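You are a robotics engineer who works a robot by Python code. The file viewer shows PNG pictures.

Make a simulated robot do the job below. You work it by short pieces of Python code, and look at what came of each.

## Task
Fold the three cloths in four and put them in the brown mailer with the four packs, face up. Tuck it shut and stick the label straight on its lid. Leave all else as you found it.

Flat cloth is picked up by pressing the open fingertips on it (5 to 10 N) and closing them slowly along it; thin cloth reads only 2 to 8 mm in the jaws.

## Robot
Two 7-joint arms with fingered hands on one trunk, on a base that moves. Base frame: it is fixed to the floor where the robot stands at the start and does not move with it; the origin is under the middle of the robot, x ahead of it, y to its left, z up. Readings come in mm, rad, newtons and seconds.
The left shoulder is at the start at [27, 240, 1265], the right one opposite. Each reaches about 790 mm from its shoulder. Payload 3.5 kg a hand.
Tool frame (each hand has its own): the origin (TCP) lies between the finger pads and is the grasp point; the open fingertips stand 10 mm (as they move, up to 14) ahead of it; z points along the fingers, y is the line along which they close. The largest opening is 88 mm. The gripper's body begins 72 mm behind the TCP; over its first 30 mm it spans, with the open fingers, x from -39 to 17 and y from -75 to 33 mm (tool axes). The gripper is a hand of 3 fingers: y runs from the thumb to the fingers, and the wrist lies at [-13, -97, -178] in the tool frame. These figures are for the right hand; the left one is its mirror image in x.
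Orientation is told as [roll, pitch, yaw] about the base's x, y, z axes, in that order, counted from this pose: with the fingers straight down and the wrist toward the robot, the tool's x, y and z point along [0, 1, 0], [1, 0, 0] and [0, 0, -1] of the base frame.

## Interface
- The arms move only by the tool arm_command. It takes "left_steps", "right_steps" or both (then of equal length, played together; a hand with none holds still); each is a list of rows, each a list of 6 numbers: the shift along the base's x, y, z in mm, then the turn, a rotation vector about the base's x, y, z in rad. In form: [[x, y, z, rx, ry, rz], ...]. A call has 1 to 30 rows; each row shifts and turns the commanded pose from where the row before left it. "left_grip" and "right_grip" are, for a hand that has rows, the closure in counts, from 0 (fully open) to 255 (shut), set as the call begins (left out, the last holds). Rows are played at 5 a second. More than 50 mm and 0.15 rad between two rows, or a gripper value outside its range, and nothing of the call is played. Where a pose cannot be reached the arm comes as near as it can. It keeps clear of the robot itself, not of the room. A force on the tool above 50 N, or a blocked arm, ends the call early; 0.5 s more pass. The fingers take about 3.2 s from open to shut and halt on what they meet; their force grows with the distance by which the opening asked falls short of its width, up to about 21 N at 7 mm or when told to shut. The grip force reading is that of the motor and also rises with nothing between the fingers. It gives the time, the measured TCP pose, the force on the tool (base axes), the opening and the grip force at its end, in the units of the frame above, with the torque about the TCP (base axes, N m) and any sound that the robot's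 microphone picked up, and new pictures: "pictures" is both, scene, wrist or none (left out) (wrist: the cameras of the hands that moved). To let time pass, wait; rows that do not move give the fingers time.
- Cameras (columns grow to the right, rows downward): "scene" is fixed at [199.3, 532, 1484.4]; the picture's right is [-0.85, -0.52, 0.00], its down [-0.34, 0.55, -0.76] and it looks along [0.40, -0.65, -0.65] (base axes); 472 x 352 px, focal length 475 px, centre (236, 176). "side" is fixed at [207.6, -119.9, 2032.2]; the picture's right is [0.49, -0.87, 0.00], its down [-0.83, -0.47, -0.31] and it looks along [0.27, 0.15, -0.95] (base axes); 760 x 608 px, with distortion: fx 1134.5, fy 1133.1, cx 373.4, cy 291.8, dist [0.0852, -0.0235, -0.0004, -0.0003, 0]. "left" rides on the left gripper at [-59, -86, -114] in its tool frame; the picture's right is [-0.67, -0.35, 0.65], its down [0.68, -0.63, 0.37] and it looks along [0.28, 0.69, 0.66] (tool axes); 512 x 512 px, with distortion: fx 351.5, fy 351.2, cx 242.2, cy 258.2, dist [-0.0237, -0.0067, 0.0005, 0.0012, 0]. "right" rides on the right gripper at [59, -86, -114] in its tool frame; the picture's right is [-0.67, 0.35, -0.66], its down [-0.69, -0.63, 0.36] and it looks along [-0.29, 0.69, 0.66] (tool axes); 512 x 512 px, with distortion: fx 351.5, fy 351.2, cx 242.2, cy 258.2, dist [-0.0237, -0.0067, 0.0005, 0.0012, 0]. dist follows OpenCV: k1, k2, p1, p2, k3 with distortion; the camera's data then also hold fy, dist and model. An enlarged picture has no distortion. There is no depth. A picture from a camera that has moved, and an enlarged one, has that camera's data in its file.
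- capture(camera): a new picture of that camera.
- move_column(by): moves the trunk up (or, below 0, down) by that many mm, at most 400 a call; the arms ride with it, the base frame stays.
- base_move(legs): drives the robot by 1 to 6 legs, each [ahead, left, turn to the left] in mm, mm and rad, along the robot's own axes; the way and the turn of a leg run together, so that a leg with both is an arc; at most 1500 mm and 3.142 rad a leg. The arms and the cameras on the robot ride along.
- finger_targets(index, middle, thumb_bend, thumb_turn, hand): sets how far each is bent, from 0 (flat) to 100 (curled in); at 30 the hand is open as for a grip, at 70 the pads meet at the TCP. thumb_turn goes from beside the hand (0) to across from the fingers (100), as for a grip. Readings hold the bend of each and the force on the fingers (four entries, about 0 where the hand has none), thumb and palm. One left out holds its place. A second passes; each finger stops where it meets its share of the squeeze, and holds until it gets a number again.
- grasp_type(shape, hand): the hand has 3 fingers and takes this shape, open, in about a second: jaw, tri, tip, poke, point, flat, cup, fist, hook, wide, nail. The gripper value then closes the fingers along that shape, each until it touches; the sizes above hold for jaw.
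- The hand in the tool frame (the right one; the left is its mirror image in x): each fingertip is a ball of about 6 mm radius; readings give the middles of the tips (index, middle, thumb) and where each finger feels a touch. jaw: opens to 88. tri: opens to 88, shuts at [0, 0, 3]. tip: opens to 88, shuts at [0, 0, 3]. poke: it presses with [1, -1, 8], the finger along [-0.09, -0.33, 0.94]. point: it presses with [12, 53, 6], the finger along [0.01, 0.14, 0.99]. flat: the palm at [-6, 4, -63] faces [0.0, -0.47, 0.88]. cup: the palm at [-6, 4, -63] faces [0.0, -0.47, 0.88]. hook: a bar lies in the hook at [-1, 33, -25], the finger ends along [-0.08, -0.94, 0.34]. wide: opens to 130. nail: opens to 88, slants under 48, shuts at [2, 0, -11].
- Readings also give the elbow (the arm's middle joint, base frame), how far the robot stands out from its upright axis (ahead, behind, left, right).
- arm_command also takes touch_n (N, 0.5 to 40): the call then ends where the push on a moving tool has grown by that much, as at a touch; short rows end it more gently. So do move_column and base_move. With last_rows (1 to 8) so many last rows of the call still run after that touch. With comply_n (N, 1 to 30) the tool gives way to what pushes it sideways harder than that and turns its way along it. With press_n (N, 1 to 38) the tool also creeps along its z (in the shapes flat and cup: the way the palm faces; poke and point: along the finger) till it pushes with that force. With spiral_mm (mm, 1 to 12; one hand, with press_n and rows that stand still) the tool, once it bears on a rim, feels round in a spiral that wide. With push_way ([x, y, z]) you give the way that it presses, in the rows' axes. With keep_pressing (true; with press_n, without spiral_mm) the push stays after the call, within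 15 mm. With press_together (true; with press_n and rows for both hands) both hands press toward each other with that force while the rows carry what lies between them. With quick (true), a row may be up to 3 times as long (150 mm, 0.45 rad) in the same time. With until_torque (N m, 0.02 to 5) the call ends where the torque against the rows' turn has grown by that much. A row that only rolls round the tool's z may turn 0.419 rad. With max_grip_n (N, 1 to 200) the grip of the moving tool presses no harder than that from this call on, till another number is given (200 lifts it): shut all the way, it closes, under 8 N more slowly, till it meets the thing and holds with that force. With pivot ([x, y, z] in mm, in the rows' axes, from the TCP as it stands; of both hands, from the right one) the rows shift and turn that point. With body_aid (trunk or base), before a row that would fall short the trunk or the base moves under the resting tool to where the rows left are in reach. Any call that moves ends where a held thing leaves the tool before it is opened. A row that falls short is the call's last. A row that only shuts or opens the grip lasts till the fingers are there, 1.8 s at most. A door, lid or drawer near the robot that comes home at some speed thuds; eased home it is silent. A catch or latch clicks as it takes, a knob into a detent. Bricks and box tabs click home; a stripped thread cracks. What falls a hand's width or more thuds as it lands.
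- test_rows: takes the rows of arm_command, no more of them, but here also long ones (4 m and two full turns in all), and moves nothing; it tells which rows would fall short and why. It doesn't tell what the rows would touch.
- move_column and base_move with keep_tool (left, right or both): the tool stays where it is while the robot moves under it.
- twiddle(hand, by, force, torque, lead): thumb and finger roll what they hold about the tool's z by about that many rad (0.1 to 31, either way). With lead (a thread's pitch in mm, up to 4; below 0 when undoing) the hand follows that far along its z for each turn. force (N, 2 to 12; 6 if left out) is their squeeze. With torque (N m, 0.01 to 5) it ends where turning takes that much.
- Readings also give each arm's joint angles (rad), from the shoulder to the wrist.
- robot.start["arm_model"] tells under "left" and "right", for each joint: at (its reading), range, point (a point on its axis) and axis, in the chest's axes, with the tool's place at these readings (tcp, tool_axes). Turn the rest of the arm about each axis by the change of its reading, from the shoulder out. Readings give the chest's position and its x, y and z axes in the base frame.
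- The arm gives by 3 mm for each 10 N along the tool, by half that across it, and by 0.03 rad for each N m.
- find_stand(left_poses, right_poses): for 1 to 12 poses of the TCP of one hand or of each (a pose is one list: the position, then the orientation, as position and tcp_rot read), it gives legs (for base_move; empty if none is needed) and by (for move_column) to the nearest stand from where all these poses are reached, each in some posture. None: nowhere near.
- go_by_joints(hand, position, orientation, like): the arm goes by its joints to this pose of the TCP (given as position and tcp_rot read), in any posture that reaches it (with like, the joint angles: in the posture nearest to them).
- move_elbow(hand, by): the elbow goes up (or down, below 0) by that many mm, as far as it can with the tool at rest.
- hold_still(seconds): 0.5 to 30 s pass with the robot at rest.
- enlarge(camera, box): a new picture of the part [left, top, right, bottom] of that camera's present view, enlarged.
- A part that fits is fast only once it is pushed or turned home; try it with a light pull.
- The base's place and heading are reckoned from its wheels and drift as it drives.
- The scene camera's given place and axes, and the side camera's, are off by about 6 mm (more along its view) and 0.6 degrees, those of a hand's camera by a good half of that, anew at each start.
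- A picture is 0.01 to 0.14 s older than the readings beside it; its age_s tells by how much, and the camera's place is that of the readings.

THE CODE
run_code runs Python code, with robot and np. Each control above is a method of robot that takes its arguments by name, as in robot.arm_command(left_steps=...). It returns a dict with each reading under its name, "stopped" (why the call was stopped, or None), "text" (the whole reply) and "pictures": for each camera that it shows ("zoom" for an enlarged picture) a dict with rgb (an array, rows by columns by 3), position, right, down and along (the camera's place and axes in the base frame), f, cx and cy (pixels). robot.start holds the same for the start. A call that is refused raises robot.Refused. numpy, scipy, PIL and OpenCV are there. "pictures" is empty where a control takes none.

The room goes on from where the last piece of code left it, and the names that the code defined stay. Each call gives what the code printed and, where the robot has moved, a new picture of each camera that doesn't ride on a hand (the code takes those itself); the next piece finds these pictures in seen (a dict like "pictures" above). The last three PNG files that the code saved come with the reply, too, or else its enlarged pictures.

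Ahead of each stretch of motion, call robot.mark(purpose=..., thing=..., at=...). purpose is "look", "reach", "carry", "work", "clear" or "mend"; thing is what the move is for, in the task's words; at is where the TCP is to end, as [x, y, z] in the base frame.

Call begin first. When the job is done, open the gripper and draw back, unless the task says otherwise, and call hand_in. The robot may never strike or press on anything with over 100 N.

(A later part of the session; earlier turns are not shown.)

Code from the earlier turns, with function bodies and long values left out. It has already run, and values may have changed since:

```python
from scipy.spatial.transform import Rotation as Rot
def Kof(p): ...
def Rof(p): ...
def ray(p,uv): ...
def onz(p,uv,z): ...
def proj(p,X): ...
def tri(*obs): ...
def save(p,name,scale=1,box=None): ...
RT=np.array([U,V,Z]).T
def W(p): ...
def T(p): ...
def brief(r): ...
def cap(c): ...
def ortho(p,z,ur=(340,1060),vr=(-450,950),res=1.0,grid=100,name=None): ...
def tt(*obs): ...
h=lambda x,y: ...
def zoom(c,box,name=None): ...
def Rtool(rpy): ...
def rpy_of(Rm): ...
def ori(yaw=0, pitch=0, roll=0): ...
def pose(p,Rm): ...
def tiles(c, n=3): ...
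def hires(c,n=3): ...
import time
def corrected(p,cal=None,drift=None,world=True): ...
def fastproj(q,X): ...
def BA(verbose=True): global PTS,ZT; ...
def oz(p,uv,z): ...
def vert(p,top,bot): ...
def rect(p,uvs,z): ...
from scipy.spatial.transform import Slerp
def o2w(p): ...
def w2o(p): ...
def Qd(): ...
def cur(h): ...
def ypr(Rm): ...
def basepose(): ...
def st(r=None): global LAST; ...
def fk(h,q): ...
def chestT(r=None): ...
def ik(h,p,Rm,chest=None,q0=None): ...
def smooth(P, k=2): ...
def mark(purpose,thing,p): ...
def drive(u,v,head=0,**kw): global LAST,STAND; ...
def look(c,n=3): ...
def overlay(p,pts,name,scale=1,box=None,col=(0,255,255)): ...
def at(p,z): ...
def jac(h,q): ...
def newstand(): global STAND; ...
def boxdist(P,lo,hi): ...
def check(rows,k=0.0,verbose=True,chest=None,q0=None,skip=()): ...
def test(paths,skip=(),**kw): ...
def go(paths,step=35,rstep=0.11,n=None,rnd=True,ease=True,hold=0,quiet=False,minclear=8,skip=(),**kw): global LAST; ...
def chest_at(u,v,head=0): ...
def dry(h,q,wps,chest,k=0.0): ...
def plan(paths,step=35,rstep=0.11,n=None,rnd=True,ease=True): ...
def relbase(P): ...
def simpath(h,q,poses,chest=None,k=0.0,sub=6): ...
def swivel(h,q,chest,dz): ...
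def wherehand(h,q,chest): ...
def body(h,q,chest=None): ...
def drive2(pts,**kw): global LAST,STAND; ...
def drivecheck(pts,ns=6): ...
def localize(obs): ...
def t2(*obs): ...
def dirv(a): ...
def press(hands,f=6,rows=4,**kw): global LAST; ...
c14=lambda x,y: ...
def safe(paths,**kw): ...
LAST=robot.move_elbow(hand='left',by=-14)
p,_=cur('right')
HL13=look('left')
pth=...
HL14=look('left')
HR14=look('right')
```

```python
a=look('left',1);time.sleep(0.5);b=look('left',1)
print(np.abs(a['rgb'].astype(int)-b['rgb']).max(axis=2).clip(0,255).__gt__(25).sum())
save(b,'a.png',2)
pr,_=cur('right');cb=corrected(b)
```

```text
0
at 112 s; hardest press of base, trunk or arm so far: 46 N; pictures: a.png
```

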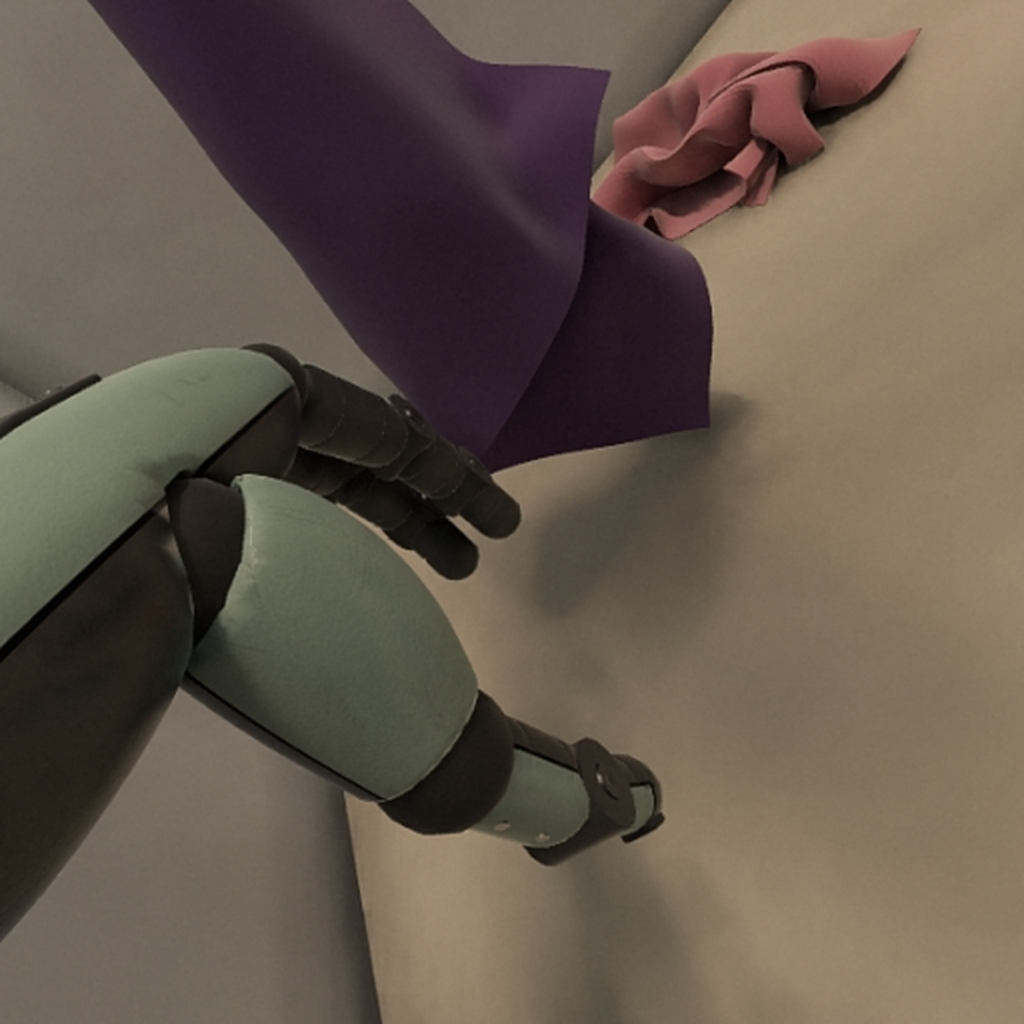

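```python
L14=b
for nm,uv in dict(P2=(305,35.5),kink=(235,30),low=(290,135),bottom=(355,214)).items():
    o,v=ray(cb,uv);print(nm,T(o),T(v)*100)
    for d in [140,170,200,230,260,290]:
        X=T(o+v*d);print('   ',d,X,round(np.linalg.norm(X-pr),1))
save(zoom('left',[200,0,370,170]),'a.png',2)
```

```text
P2 [494.7 582.  972.4] [ 88.2 -42.1 -21.2]
    140 [618.2 523.1 942.7] 209.4
    170 [644.7 510.5 936.4] 203.2
    200 [671.1 497.9 930. ] 201.3
    230 [697.6 485.2 923.6] 203.9
    260 [724.1 472.6 917.3] 210.7
    290 [750.5 460.  910.9] 221.5
kink [494.7 582.  972.4] [ 94.1 -32.9  -8.3]
    140 [626.4 536.  960.7] 189.8
    170 [654.6 526.1 958.2] 178.3
    200 [682.9 516.2 955.7] 171.3
    230 [711.1 506.4 953.2] 169.4
    260 [739.3 496.5 950.7] 172.8
    290 [767.5 486.6 948.2] 181.2
low [494.7 582.  972.4] [ 90.7 -23.6 -34.8]
    140 [621.8 548.9 923.7] 224.7
    170 [649.  541.9 913.2] 222.1
    200 [676.2 534.8 902.8] 223.6
    230 [703.4 527.7 892.4] 229.0
    260 [730.6 520.6 881.9] 238.2
    290 [757.8 513.5 871.5] 250.6
bottom [494.7 582.  972.4] [ 78.8 -18.  -58.9]
    140 [605.1 556.8 890. ] 262.8
    170 [628.7 551.4 872.3] 268.2
    200 [652.3 546.  854.6] 276.7
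    230 [676.  540.5 837. ] 288.1
    260 [699.6 535.1 819.3] 302.1
    290 [723.3 529.7 801.7] 318.3
at 112 s; hardest press of base, trunk or arm so far: 46 N; pictures: a.png
```

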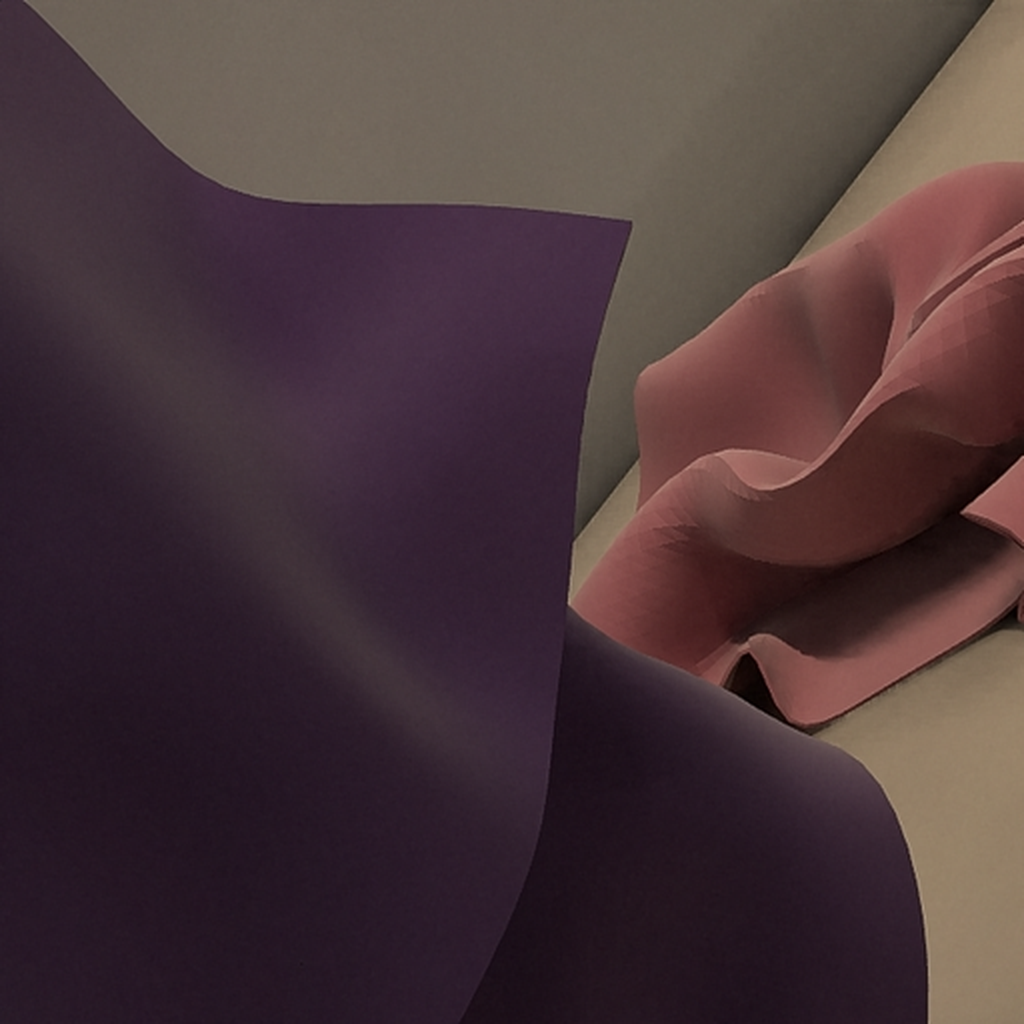

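```python
oA=ori(-45,0,50);print(T(oA[:,2])*100,T(oA[:,1])*100)
mark('reach','purple cloth, second corner',[680,505,925])
pth={'left':[([610,540,930],ori(-30,5,25)),([636,468,966],oA)]}
test(pth)
```

```text
[ 54.2  54.2 -64.3] [ 70.7 -70.7   0. ]
11 rows: every row is in reach
  chk left {'wallL': (29, 'upper')} elbow end [345.9 652.3 939. ] err 0.2 limits {}
  chk arms 19 ('fore', 'fore')
at 112 s; hardest press of base, trunk or arm so far: 46 N; pictures: scene, side
```

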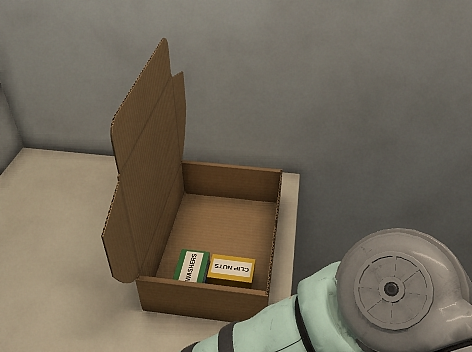

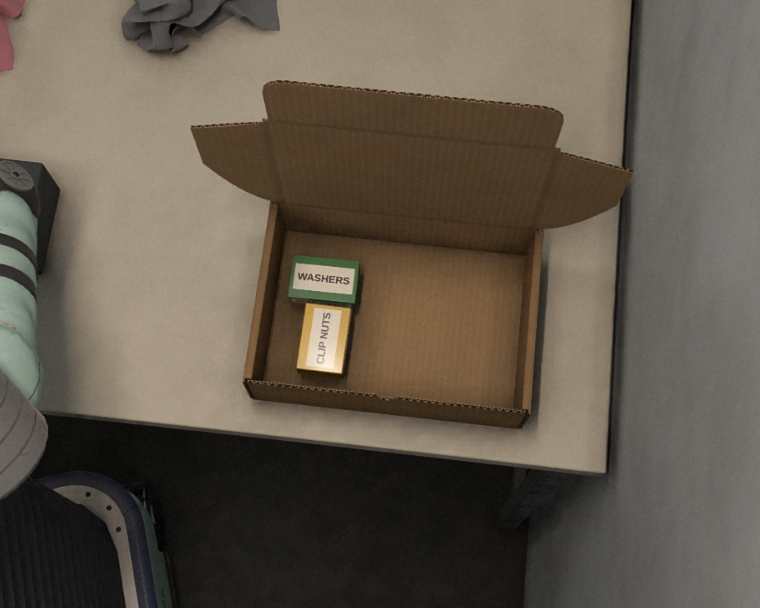

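```python
oA=ori(-55,0,62)
pth={'left':[([595,550,920],ori(-35,5,30)),([622,478,952],oA)]}
test(pth)
go(pth,left_grip=60)
L15=look('left',1);save(L15,'a.png',2)
```

```text
13 rows: every row is in reach
  chk left {'wallL': (18, 'upper')} elbow end [315.  697.8 925.5] err 0.1 limits {}
t 115.2 stopped None base [140.3 351.3  18.7] chest [ 155.9  359.7 1144.7] bow 8.4 out [630.0, 250.0, 340.0, 310.0] trunk [-222.0, 233.0]
  left [621.5 477.6 952. ] ypr [-54.7  -0.1  61.8] F [-0.9  2.5 -0.5] w 67.7 gf 0.0 ff [0.0, 0.0, 0.0, 0.1, 0.0, 0.0] elb [313.2 694.4 925. ] q [0.84, 0.28, -0.89, 2.06, 0.35, -1.62, 0.11]
  right [ 729.5  529.9 1119.8] ypr [24.8 40.   0.1] F [ 1.   0.5 -1.3] w 0.0 gf 21.1 ff [0.0, 0.0, 0.0, 0.1, 0.1, 0.0] elb [534.2 233.  997. ] q [1.11, 0.25, -0.43, 1.85, 0.44, -1.74, 1.2]
  >> left joints allow a turn about the tool's z of: [0.873, -1.396] | hardest press of base, trunk or arm so far: 46 N
at 115 s; hardest press of base, trunk or arm so far: 46 N; pictures: scene, side, a.png
```

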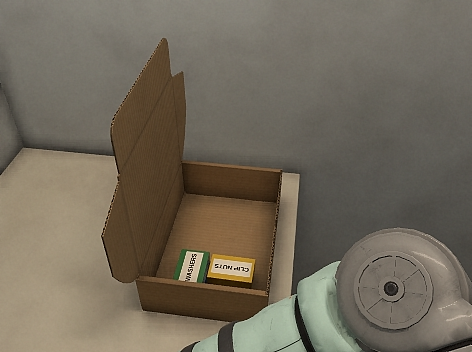

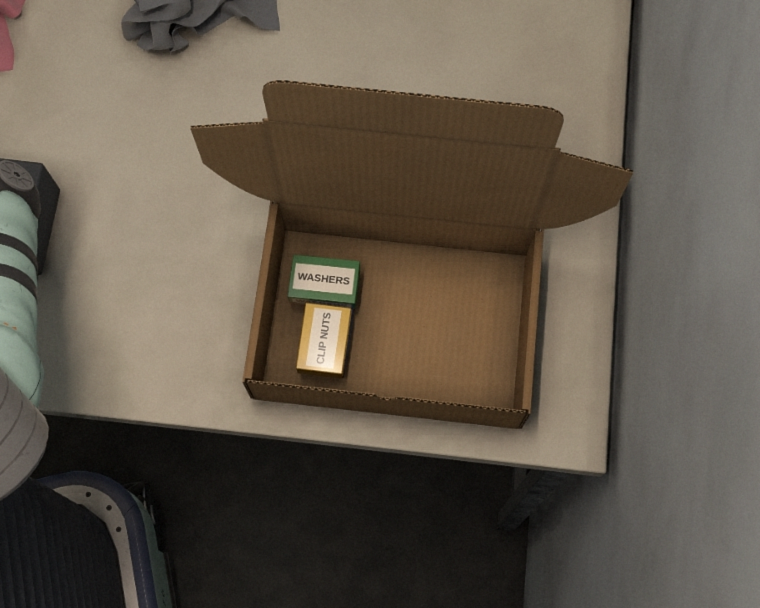

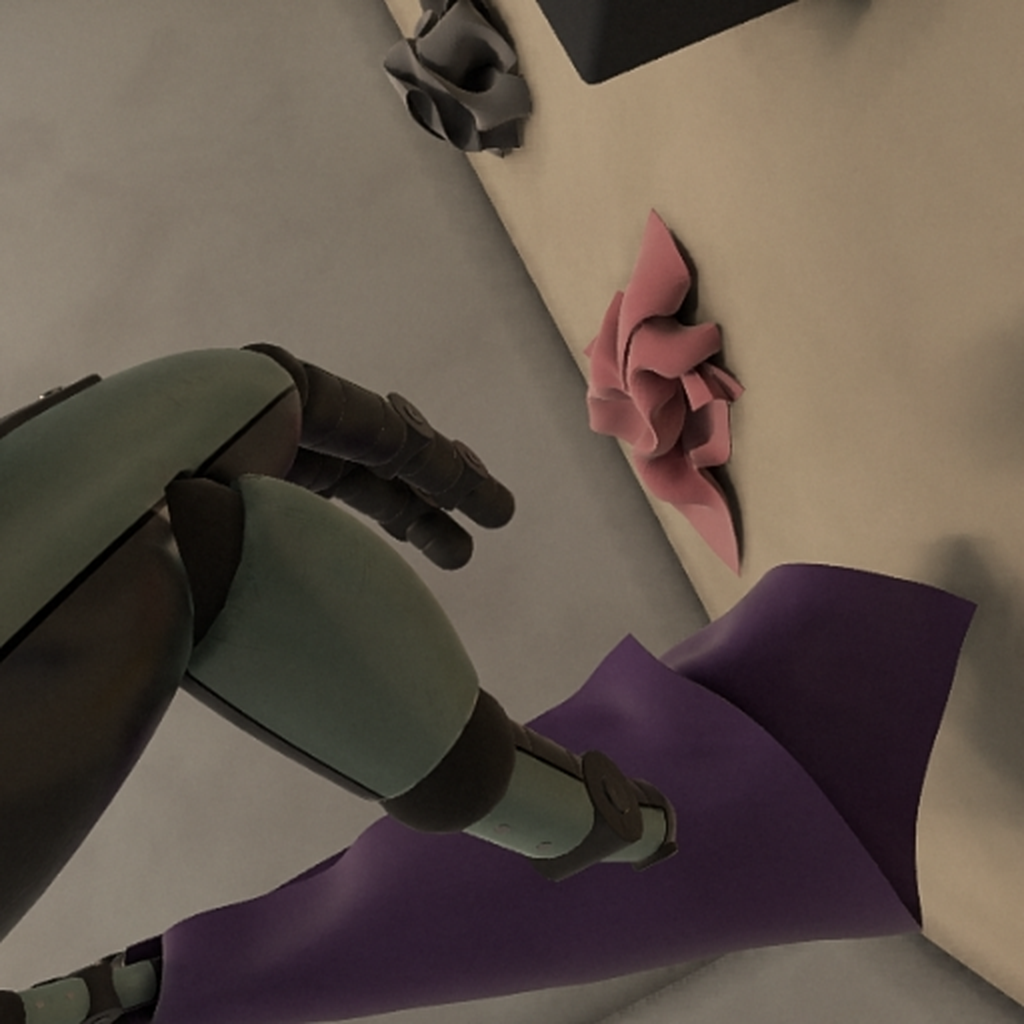

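```python
P2=t2((L14,(305,35.5)),(L15,(315,316)));t2((L14,(355,214)),(L15,(488.5,302)))
def curvematch(pa,uv,pb,poly,dr=(80,500)):
    o,v=ray(corrected(pa),uv);ds=np.arange(*dr,0.5);X=o+ds[:,None]*v;q=proj(corrected(pb),X)
    poly=np.array(poly,float);t=np.linspace(0,len(poly)-1,400);C=np.c_[np.interp(t,np.arange(len(poly)),poly[:,0]),np.interp(t,np.arange(len(poly)),poly[:,1])]
    D=np.linalg.norm(q[:,None]-C[None],axis=2);i=np.unravel_index(D.argmin(),D.shape)[0];return T(X[i]),round(float(D.min()),1)
e_side=np.array([(630,632),(655,660),(690,680),(730,703),(780,745),(850,825),(915,920)])/2
e_top=np.array([(630,632),(605,660),(575,695),(530,722),(450,770),(385,815)])/2
for uv in [(600,110),(592,170),(585,260),(560,330),(520,400)]: print('side',curvematch(L14,np.array(uv)/2,L15,e_side))
for uv in [(570,67),(520,65),(470,60),(430,25)]: print('top',curvematch(L14,np.array(uv)/2,L15,e_top))
```

```text
[688.7 489.6 924. ] [1.7, 1.7]
[707.8 533.3 812.1] [1.0, 1.0]
side (array([695.5, 495.1, 919.8]), 0.1)
side (array([689.5, 509.9, 912.9]), 0.2)
side (array([678.9, 531.2, 902.4]), 0.2)
side (array([673.3, 550.4, 897.9]), 0.2)
side (array([676.4, 571.4, 893.1]), 0.1)
top (array([692.5, 495. , 933.9]), 0.2)
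top (array([703.3, 500.2, 942.9]), 0.1)
top (array([719.1, 503.6, 952.5]), 0.1)
top (array([720.2, 504.6, 966.4]), 0.2)
at 115 s; hardest press of base, trunk or arm so far: 46 N; pictures: none, as the robot has not moved
```

```python
tgt=np.array([696,508,926.5])
oA=ori(-50,-5,60)
go({'left':[(tgt-35*T(oA[:,2]),oA),(tgt,None)]},step=15)
L16=look('left',1);save(L16,'a.png',2)
```

```text
t 116.9 stopped None base [140.3 351.3  18.7] chest [ 156.2  359.7 1144.9] bow 8.4 out [630.0, 250.0, 320.0, 310.0] trunk [-222.0, 233.0]
  left [696.9 507.8 926.9] ypr [-50.3  -4.8  60. ] F [-1.6  1.3  0. ] w 67.7 gf 0.0 ff [0.0, 0.0, 0.0, 0.1, 0.0, 0.0] elb [346.6 691.1 955. ] q [0.98, 0.26, -0.86, 1.72, 0.39, -1.47, 0.06]
  right [ 729.7  529.8 1119.7] ypr [24.8 40.   0.1] F [ 1.6 -0.1 -0.8] w 0.0 gf 21.2 ff [0.1, 0.0, 0.1, 0.0, 0.1, 0.0] elb [534.2 233.  997. ] q [1.11, 0.25, -0.43, 1.85, 0.44, -1.74, 1.2]
  >> left joints allow a turn about the tool's z of: [1.047, -1.396] | hardest press of base, trunk or arm so far: 46 N
at 117 s; hardest press of base, trunk or arm so far: 46 N; pictures: scene, side, a.png
```

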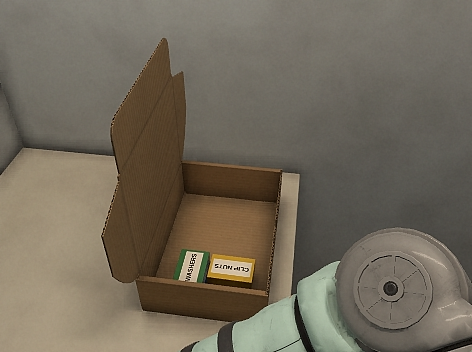

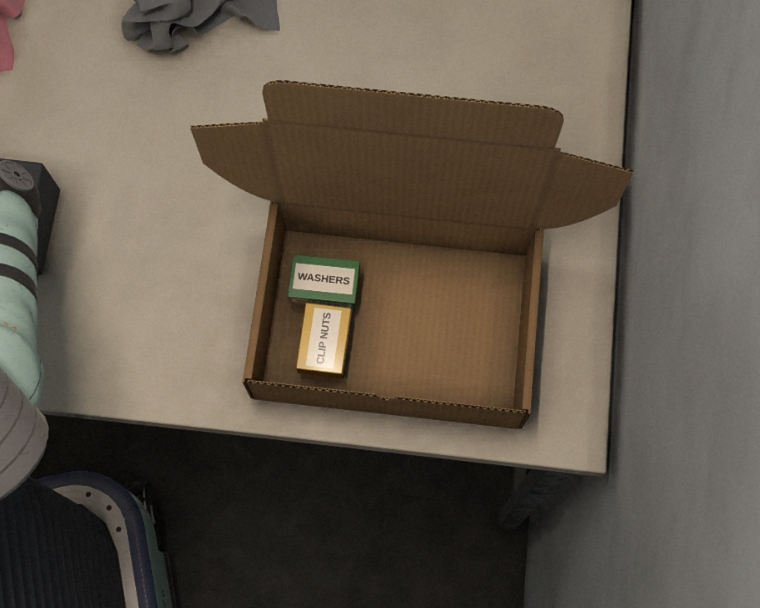

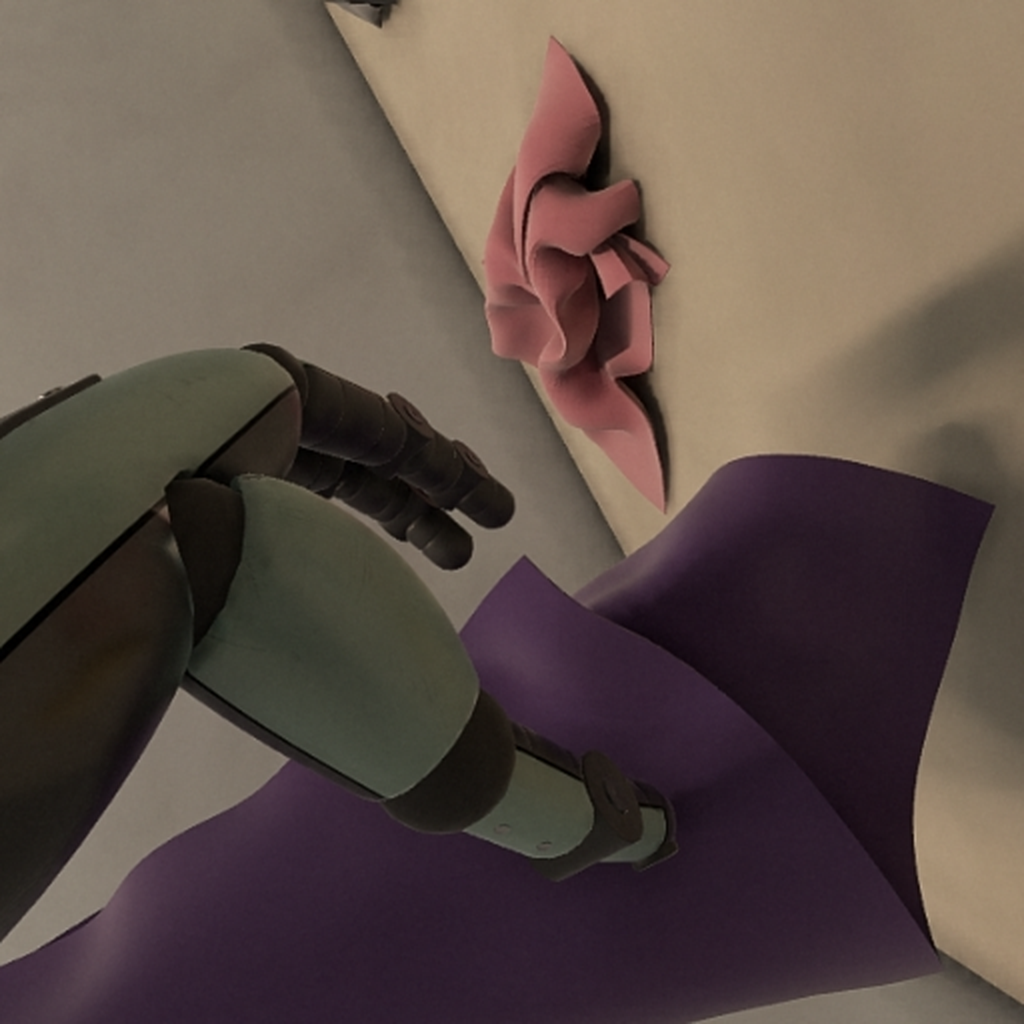

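```python
X=t2((L14,(305,35.5)),(L15,(315,316)),(L16,(262,277.5)));X2=t2((L15,(315,316)),(L16,(262,277.5)));X3=t2((L14,(305,35.5)),(L16,(262,277.5)))
p,Rm=cur('left')
for x in (X,X2,X3): print('corner in tool',Rm.T@W(x-p))
print(proj(corrected(L16),W(P2))*2,proj(corrected(L16),W(p))*2)
```

```text
[687.8 490.2 923.5] [2.5, 1.2, 1.6]
[704.9 491.1 919.4] [0.1, 0.1]
[686.4 490.8 924.3] [2.0, 2.0]
corner in tool [-11.5   8.  -14.4]
corner in tool [-7.4 18.6 -0.9]
corner in tool [-11.2   6.6 -15.4]
[[511.5 553.1]] [[536.2 639.4]]
at 117 s; hardest press of base, trunk or arm so far: 46 N; pictures: none, as the robot has not moved
```

```python
p,Rm=cur('left');th=p+T(Rm@[0,-40,3])
R2=Rm@Rot.from_euler('x',np.radians(12)).as_matrix()
p2=th-T(R2@[0,-40,3])+T(Rm@[0,2,0]);print(Rm.T@W(p2-p),ypr(R2))
pth={'left':[(p2,R2)]};test(pth,n=3)
go(pth,n=3,quiet=True)
go({'left':[(None,None)]},n=1,hold=11,left_grip=255,max_grip_n=200)
L17=look('left',1);save(L17,'a.png',2)
```

```text
[0.  1.7 8.4] [-39.8 -10.7  61.4]
3 rows: every row is in reach
  chk left {'wallL': (38, 'upper')} elbow end [362.4 650.6 956.8] err 0.0 limits {}
  chk arms 25 ('fore', 'fore')
t 123.3 stopped None base [140.3 351.3  18.7] chest [ 156.2  359.5 1144.9] bow 8.4 out [630.0, 250.0, 300.0, 310.0] trunk [-222.0, 233.0]
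  left [702.9 511.2 922.6] ypr [-39.8 -10.7  61.5] F [-1.1  1.5 -0.7] w 0.0 gf 20.7 ff [0.0, 0.1, 0.0, 0.1, 0.0, 0.1] elb [359.4 649.8 956. ] q [1.01, 0.12, -0.84, 1.57, 0.35, -1.69, 0.14]
  right [ 729.7  529.7 1119.7] ypr [24.8 40.   0.1] F [ 0.9  1.3 -1.1] w 0.0 gf 21.1 ff [0.0, 0.0, 0.1, 0.0, 0.0, 0.1] elb [534.2 233.  997. ] q [1.11, 0.25, -0.43, 1.85, 0.44, -1.74, 1.2]
  >> left joints allow a turn about the tool's z of: [0.698, -1.396] | hardest press of base, trunk or arm so far: 46 N
at 123 s; hardest press of base, trunk or arm so far: 46 N; pictures: scene, side, a.png
```

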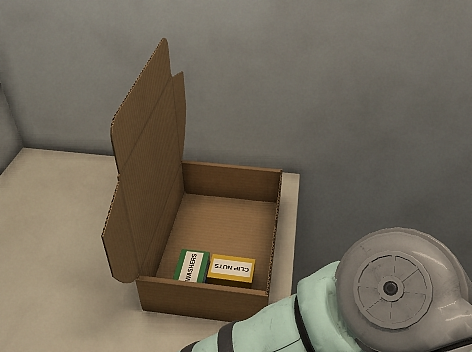

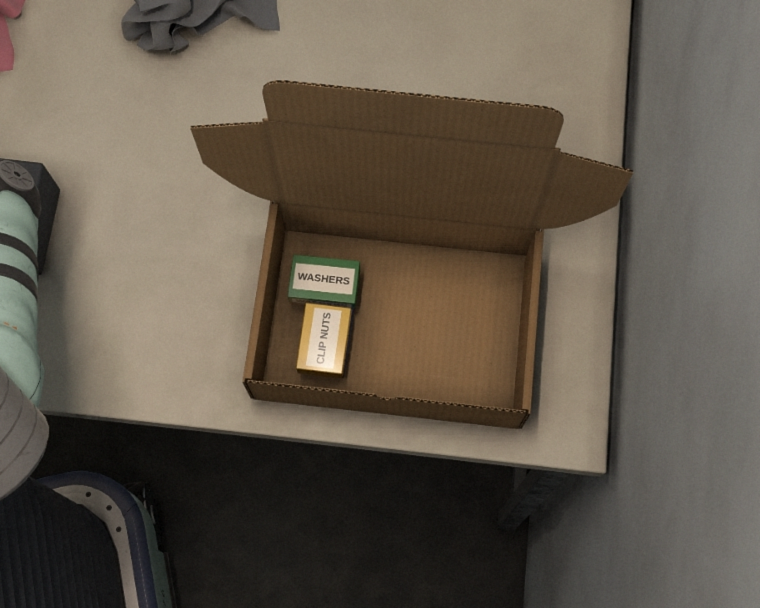

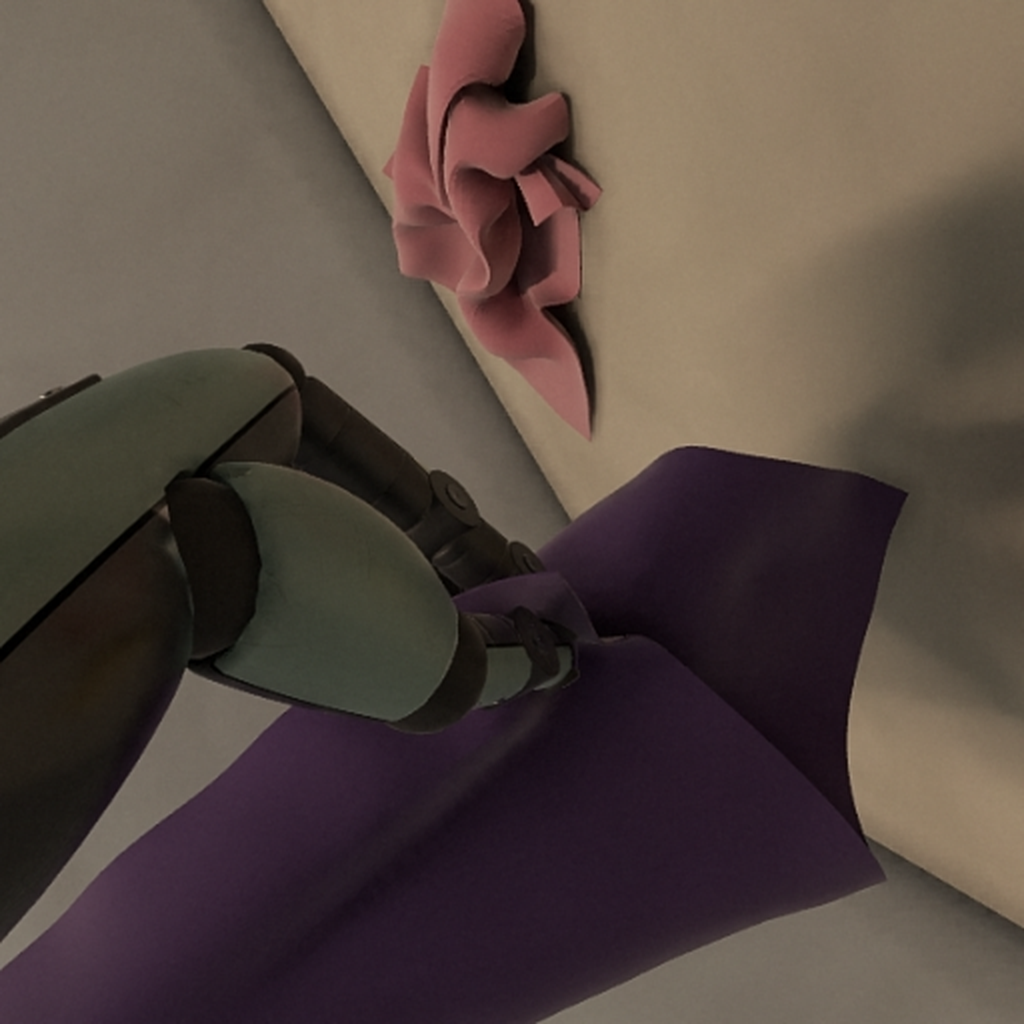

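```python
oLh=ori(195,-80);print(T(oLh[:,2])*100,T(oLh[:,1])*100,T(oLh[:,0])*100)
ch=chestT()
def pr_q(q): print('    q',np.round(q,2).tolist())
qL=dry('left',LAST['left_joint angles'],[([655,570,965],ori(-85,-35,45)),([620,645,1075],oLh)],ch);pr_q(qL)
qL=dry('left',qL,[([620,645,1030],oLh),([760,645,920],ori(195,-60)),([630,645,825],ori(195,-40))],ch);pr_q(qL)
qR=dry('right',LAST['right_joint angles'],[([680,490,1110],ori(25,40)),([620,448,1075],ori(15,35))],ch);pr_q(qR)
qR=dry('right',qR,[([620,448,1030],ori(15,30)),([760,448,920],ori(15,15)),([630,448,818],ori(15,0))],ch);pr_q(qR)
pth={'left':[([620,645,1075],oLh)],'right':[([620,450,1075],ori(15,35))]}
test(pth,step=25)
```

```text
[ 95.1  25.5 -17.4] [-16.8  -4.5 -98.5] [ 25.9 -96.6  -0. ]
  left {'wallL': (-52, 'upper')} elbows [[357.0, 747.0, 1006.0], [336.0, 817.0, 1084.0]] err 0.0 lim {}
    q [1.24, 0.79, -0.72, 2.11, 1.55, -2.22, -1.19]
  left {'wallL': (-52, 'upper'), 'table': (58, 'palm')} elbows [[324.0, 815.0, 1050.0], [398.0, 714.0, 1053.0], [343.0, 759.0, 998.0]] err 0.2 lim {}
    q [1.05, 0.52, -0.82, 1.44, 1.66, -2.07, -1.6]
  right {'table': (56, 'upper'), 'disp': (-5, 'upper')} elbows [[514.0, 219.0, 960.0], [457.0, 247.0, 915.0]] err 0.2 lim {}
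    q [0.81, 0.03, -0.47, 2.31, 0.36, -2.32, 1.32]
  right {'table': (14, 'upper'), 'disp': (-5, 'fore')} elbows [[443.0, 228.0, 899.0], [499.0, 180.0, 934.0], [415.0, 183.0, 873.0]] err 0.1 lim {}
    q [0.55, 0.14, -0.49, 1.86, 0.56, -2.0, 1.37]
17 rows: every row is in reach
  chk left {'wallL': (-52, 'upper')} elbow end [ 335.   821.7 1095.1] err 0.1 limits {}
  chk right {'table': (56, 'upper'), 'disp': (-3, 'upper')} elbow end [455.1 249.2 915.2] err 0.2 limits {}
  chk arms -39 ('fore', 'cam')
at 123 s; hardest press of base, trunk or arm so far: 46 N; pictures: scene, side
```

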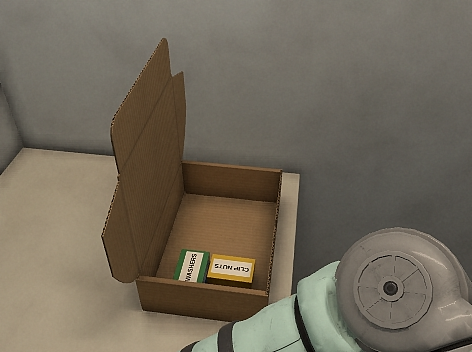

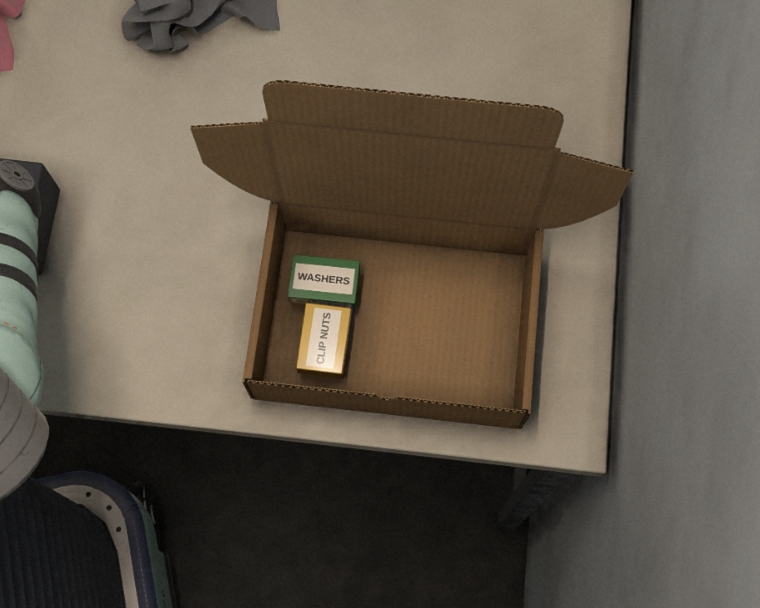

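```python
def chest_model(u,v,head,zc):
    f=np.interp(zc,[1144.5,1204.8,1265.2,1380],[17.5,-2,-17,-30]);bow=np.interp(zc,[1144.5,1204.8,1265.2,1380],[8.4,4.8,2.2,0])
    Q=Rot.from_euler('z',np.radians(head)).as_matrix()
    return np.array([u,v,zc])+Q@[f,1,0],Q@Rot.from_euler('y',np.radians(bow)).as_matrix()
def transfer(h,q,ch0,ch1,n=5):
    c,C=ch0;p,Rm,_=fk(h,q);P=C@p+c;Rw=RT@C@Rm;sl=Slerp([0,1],Rot.from_matrix([ch0[1],ch1[1]]))
    for t in np.linspace(0,1,n+1)[1:]:
        ch=(ch0[0]+(ch1[0]-ch0[0])*t,sl(t).as_matrix());q=simpath(h,q,[(P,Rw)],ch,sub=1)[-1][0]
    return q
for b in [(120,290,15,1205),(120,290,22,1205),(130,300,20,1265)]:
    print(b);ch=chest_model(*b)
    qL=transfer('left',LAST['left_joint angles'],chestT(),ch);qR=transfer('right',LAST['right_joint angles'],chestT(),ch);wherehand('left',qL,ch);wherehand('right',qR,ch)
    qL=swivel('left',qL,ch,-25);wherehand('left',qL,ch)
    qL=dry('left',qL,[([590,615,1060],oLh)],ch);pr_q(qL)
    qL=swivel('left',qL,ch,-150);wherehand('left',qL,ch);pr_q(qL)
    qL=dry('left',qL,[([590,615,1020],oLh),([720,615,920],ori(195,-60)),([600,615,825],ori(195,-40))],ch);pr_q(qL)
    qR=dry('right',qR,[([590,415,1060],ori(20,30))],ch);pr_q(qR)
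    qR=dry('right',qR,[([590,415,1020],ori(20,25)),([720,415,920],ori(20,15)),([600,415,818],ori(20,0))],ch);pr_q(qR)
```

```text
(120, 290, 15, 1205)
    left tcp [701.6 509.4 924.4] ypr [-39.9 -10.7  61.5] elbow [ 326.4  628.7 1021.7]
    right tcp [ 728.3  528.3 1122.1] ypr [24.8 40.1  0.2] elbow [ 485.8  184.  1084. ]
    left tcp [701.6 509.4 924.4] ypr [-39.9 -10.7  61.5] elbow [313.2 608.1 998.9]
  left {'wallL': (-52, 'upper')} elbows [[265.0, 786.0, 1145.0]] err 0.2 lim {}
    q [1.05, 1.01, -0.88, 2.14, 1.25, -1.79, -1.34]
    left tcp [ 590.  615. 1060.] ypr [-165.  -80.   -0.] elbow [263.  684.4 996.5]
    q [0.68, 0.47, -0.3, 2.12, 1.14, -2.29, -1.66]
  left {'wallL': (28, 'upper'), 'table': (58, 'palm')} elbows [[240.0, 688.0, 984.0], [344.0, 635.0, 1048.0], [285.0, 647.0, 991.0]] err 0.2 lim {}
    q [0.72, 0.34, -0.41, 1.33, 1.28, -2.14, -1.9]
  right {} elbows [[405.0, 137.0, 969.0]] err 0.0 lim {}
    q [0.7, 0.08, -0.63, 2.1, 0.32, -1.99, 1.32]
  right {'disp': (26, 'palm')} elbows [[396.0, 128.0, 960.0], [453.0, 112.0, 1006.0], [390.0, 114.0, 954.0]] err 0.1 lim {}
    q [0.62, 0.13, -0.71, 1.53, 0.48, -1.62, 1.3]
(120, 290, 22, 1205)
    left tcp [701.6 509.4 924.4] ypr [-39.9 -10.7  61.5] elbow [ 313.6  613.  1036.4]
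    right tcp [ 728.3  528.3 1122.1] ypr [24.8 40.1  0.2] elbow [ 504.4  188.7 1064.1]
    left tcp [701.6 509.4 924.4] ypr [-39.9 -10.7  61.5] elbow [ 301.   592.4 1013.1]
  left {'wallL': (-52, 'upper')} elbows [[250.0, 774.0, 1149.0]] err 0.1 lim {}
    q [1.17, 0.87, -0.98, 2.02, 1.23, -1.73, -1.42]
    left tcp [ 590.  615. 1060.] ypr [-165.  -80.   -0.] elbow [ 249.1  669.6 1001. ]
    q [0.77, 0.35, -0.38, 2.0, 1.06, -2.21, -1.77]
  left {'wallL': (42, 'upper'), 'table': (58, 'palm')} elbows [[228.0, 674.0, 988.0], [337.0, 614.0, 1074.0], [280.0, 629.0, 1006.0]] err 0.1 lim {}
    q [0.84, 0.21, -0.46, 1.15, 1.2, -2.06, -2.01]
  right {} elbows [[414.0, 148.0, 956.0]] err 0.0 lim {}
    q [0.62, 0.13, -0.56, 2.21, 0.31, -2.07, 1.33]
  right {'disp': (26, 'palm')} elbows [[404.0, 137.0, 948.0], [464.0, 111.0, 989.0], [398.0, 113.0, 941.0]] err 0.1 lim {}
    q [0.51, 0.2, -0.62, 1.66, 0.47, -1.69, 1.32]
(130, 300, 20, 1265)
    left tcp [701.5 509.4 924.5] ypr [-39.9 -10.7  61.5] elbow [ 312.8  604.5 1086.6]
    right tcp [ 728.3  528.3 1122.1] ypr [24.8 40.1  0.2] elbow [ 485.8  174.9 1107.6]
    left tcp [701.5 509.4 924.5] ypr [-39.9 -10.7  61.5] elbow [ 297.3  585.6 1063.5]
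  left {'wallL': (-52, 'upper')} elbows [[252.0, 778.0, 1202.0]] err 0.1 lim {}
    q [1.1, 0.88, -1.16, 2.0, 1.04, -1.56, -1.36]
    left tcp [ 590.  615. 1060.] ypr [-165.  -80.   -0.] elbow [ 222.9  695.2 1054.4]
    q [0.63, 0.46, -0.53, 1.98, 0.9, -1.93, -1.78]
  left {'wallL': (20, 'upper'), 'table': (58, 'palm')} elbows [[207.0, 696.0, 1045.0], [338.0, 612.0, 1126.0], [284.0, 634.0, 1067.0]] err 0.1 lim {}
    q [0.8, 0.23, -0.61, 0.98, 1.14, -1.75, -2.13]
  right {} elbows [[395.0, 107.0, 1007.0]] err 0.0 lim {}
    q [0.5, 0.22, -0.69, 2.12, 0.18, -1.82, 1.37]
  right {'disp': (26, 'palm')} elbows [[388.0, 101.0, 1003.0], [453.0, 105.0, 1051.0], [395.0, 109.0, 1007.0]] err 0.1 lim {}
    q [0.5, 0.22, -0.76, 1.45, 0.38, -1.42, 1.33]
at 123 s; hardest press of base, trunk or arm so far: 46 N; pictures: none, as the robot has not moved
```

```python
mark('carry','purple cloth',[590,515,1060])
LAST=robot.move_column(by=60);st()
SF=(120,290,21)
w=drivecheck([SF])
if w>15: drive2([SF])
L18=look('left',1);save(L18,'a.png',2)
```

```text
t 124.6 stopped None base [140.3 351.3  18.7] chest [ 137.6  352.7 1206.4] bow 4.8 out [630.0, 250.0, 310.0, 320.0] trunk [-282.0, 173.0]
  left [703.4 511.2 981.4] ypr [-39.7 -10.6  61.5] F [-0.   1.2 -0.8] w 0.0 gf 21.1 ff [0.0, 0.1, 0.0, 0.0, 0.1, 0.1] elb [317.9 588.1 991. ] q [0.81, -0.1, -0.58, 1.47, 0.07, -1.5, -0.2]
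  right [ 730.3  529.3 1178.5] ypr [24.8 39.9  0.1] F [ 1.6 -0.6 -0.5] w 0.0 gf 21.4 ff [0.0, 0.0, 0.0, 0.0, 0.0, 0.0] elb [ 522.4  220.7 1070.9] q [1.08, 0.27, -0.47, 1.77, 0.43, -1.66, 1.21]
  >> hardest press of base, trunk or arm so far: 46 N
drive {}
t 126.3 stopped None base [119.8 297.6  21.2] chest [ 117.   289.6 1206.3] bow 4.7 out [630.0, 260.0, 310.0, 320.0] trunk [-282.0, 173.0]
  left [675.9 471.4 983.2] ypr [-37.4 -10.7  61.5] F [-1.1  1.5  0.7] w 0.0 gf 20.7 ff [0.1, 0.0, 0.1, 0.0, 0.1, 0.0] elb [289.4 533.9 992. ] q [0.81, -0.1, -0.58, 1.47, 0.08, -1.51, -0.2]
  right [ 701.8  490.7 1180.3] ypr [27.1 40.   0.2] F [1.8 0.6 0.5] w 0.0 gf 21.0 ff [0.0, 0.0, 0.0, 0.1, 0.0, 0.0] elb [ 508.6  175.5 1072. ] q [1.08, 0.27, -0.47, 1.77, 0.43, -1.66, 1.21]
  >> hardest press of base, trunk or arm so far: 46 N
at 127 s; hardest press of base, trunk or arm so far: 46 N; pictures: scene, side, a.png
```

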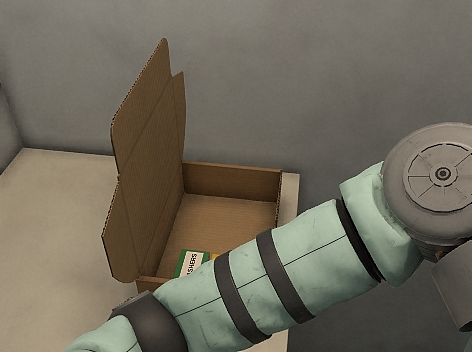

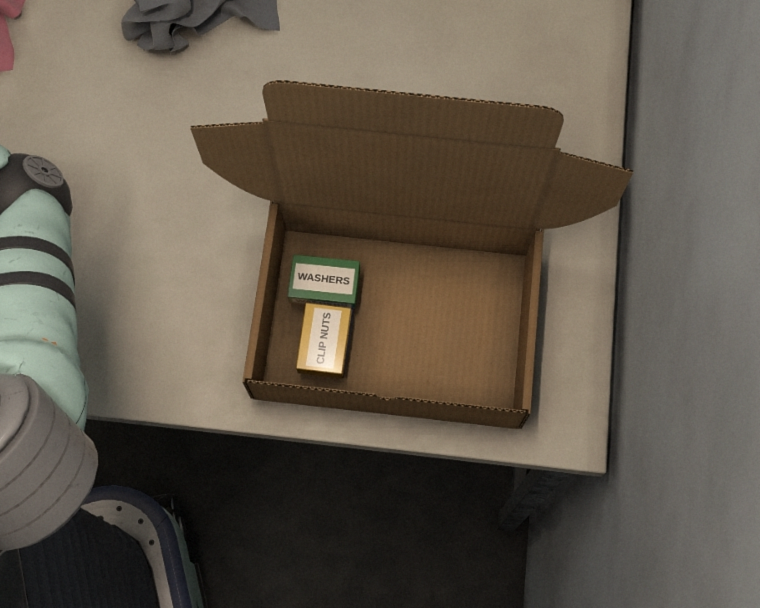

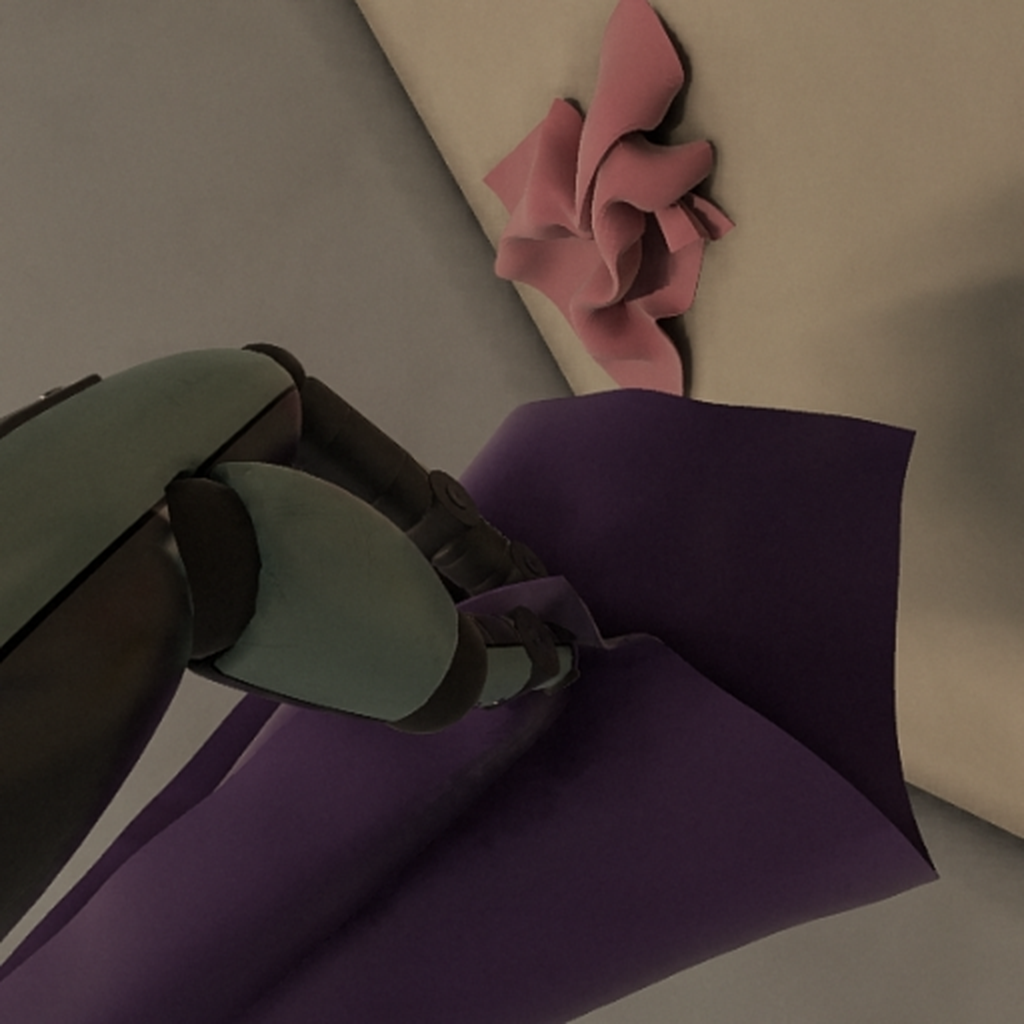

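```python
def sepcheck(pth,**kw):
    rows=plan(pth,**kw);P={}
    for h in ['left','right']:
        p,_=cur(h);R_=np.array(rows.get(h+'_steps',np.zeros((1,6))))[:,:3]
        P[h]=p+np.cumsum(R_@Qd().T@RT,0)
    print('sep',np.linalg.norm(P['left']-P['right'],axis=1).round())
def slerp(A,B,t): return Slerp([0,1],Rot.from_matrix([A,B]))(t).as_matrix()
pl,Rl=cur('left')
pth={'left':[([650,560,1000],slerp(Rl,oLh,.45)),([600,608,1065],oLh)],'right':[([660,450,1140],ori(24,36)),([600,415,1065],ori(20,30))]}
test(pth,step=25);sepcheck(pth,step=25)
```

```text
17 rows: every row is in reach
  chk left {'wallL': (-18, 'upper')} elbow end [ 258.9  733.6 1073.6] err 0.1 limits {}
  chk right {} elbow end [425.9 142.  966.9] err 0.2 limits {}
  chk arms 2 ('fore', 'cam')
sep [195. 186. 179. 174. 172. 169. 167. 166. 165. 165. 166. 167. 170. 174. 181. 189. 193.]
at 129 s; hardest press of base, trunk or arm so far: 46 N; pictures: scene, side
```

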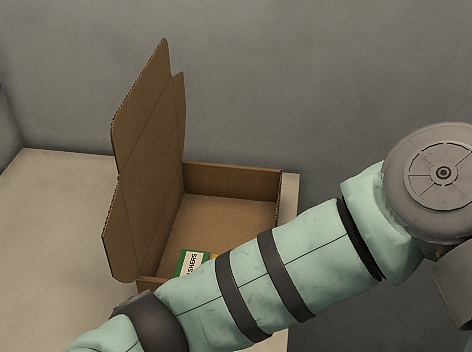

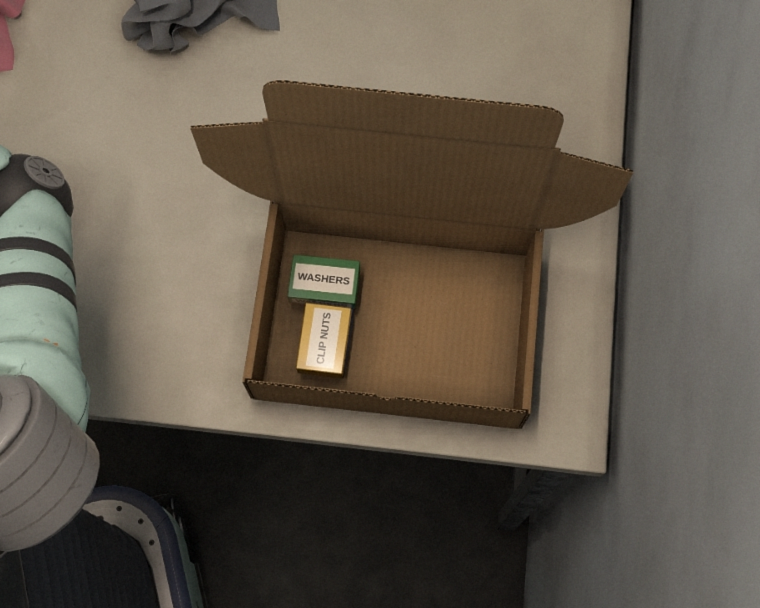

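```python
oMid=slerp(Rl,oLh,.6)
pth={'left':[([665,560,975],slerp(Rl,oLh,.35)),([650,595,1005],oMid)],'right':[([690,470,1150],ori(30,38)),([655,440,1120],ori(28,36))]}
test(pth,step=22);sepcheck(pth,step=22)
```

```text
11 rows: every row is in reach
  chk left {'wallL': (29, 'upper')} elbow end [ 268.1  687.  1031.5] err 0.1 limits {}
  chk right {} elbow end [ 480.3  130.9 1014.1] err 0.1 limits {}
  chk arms 28 ('fore', 'cam')
sep [196. 190. 186. 186. 185. 186. 188. 190. 190. 192. 193.]
at 129 s; hardest press of base, trunk or arm so far: 46 N; pictures: scene, side
```

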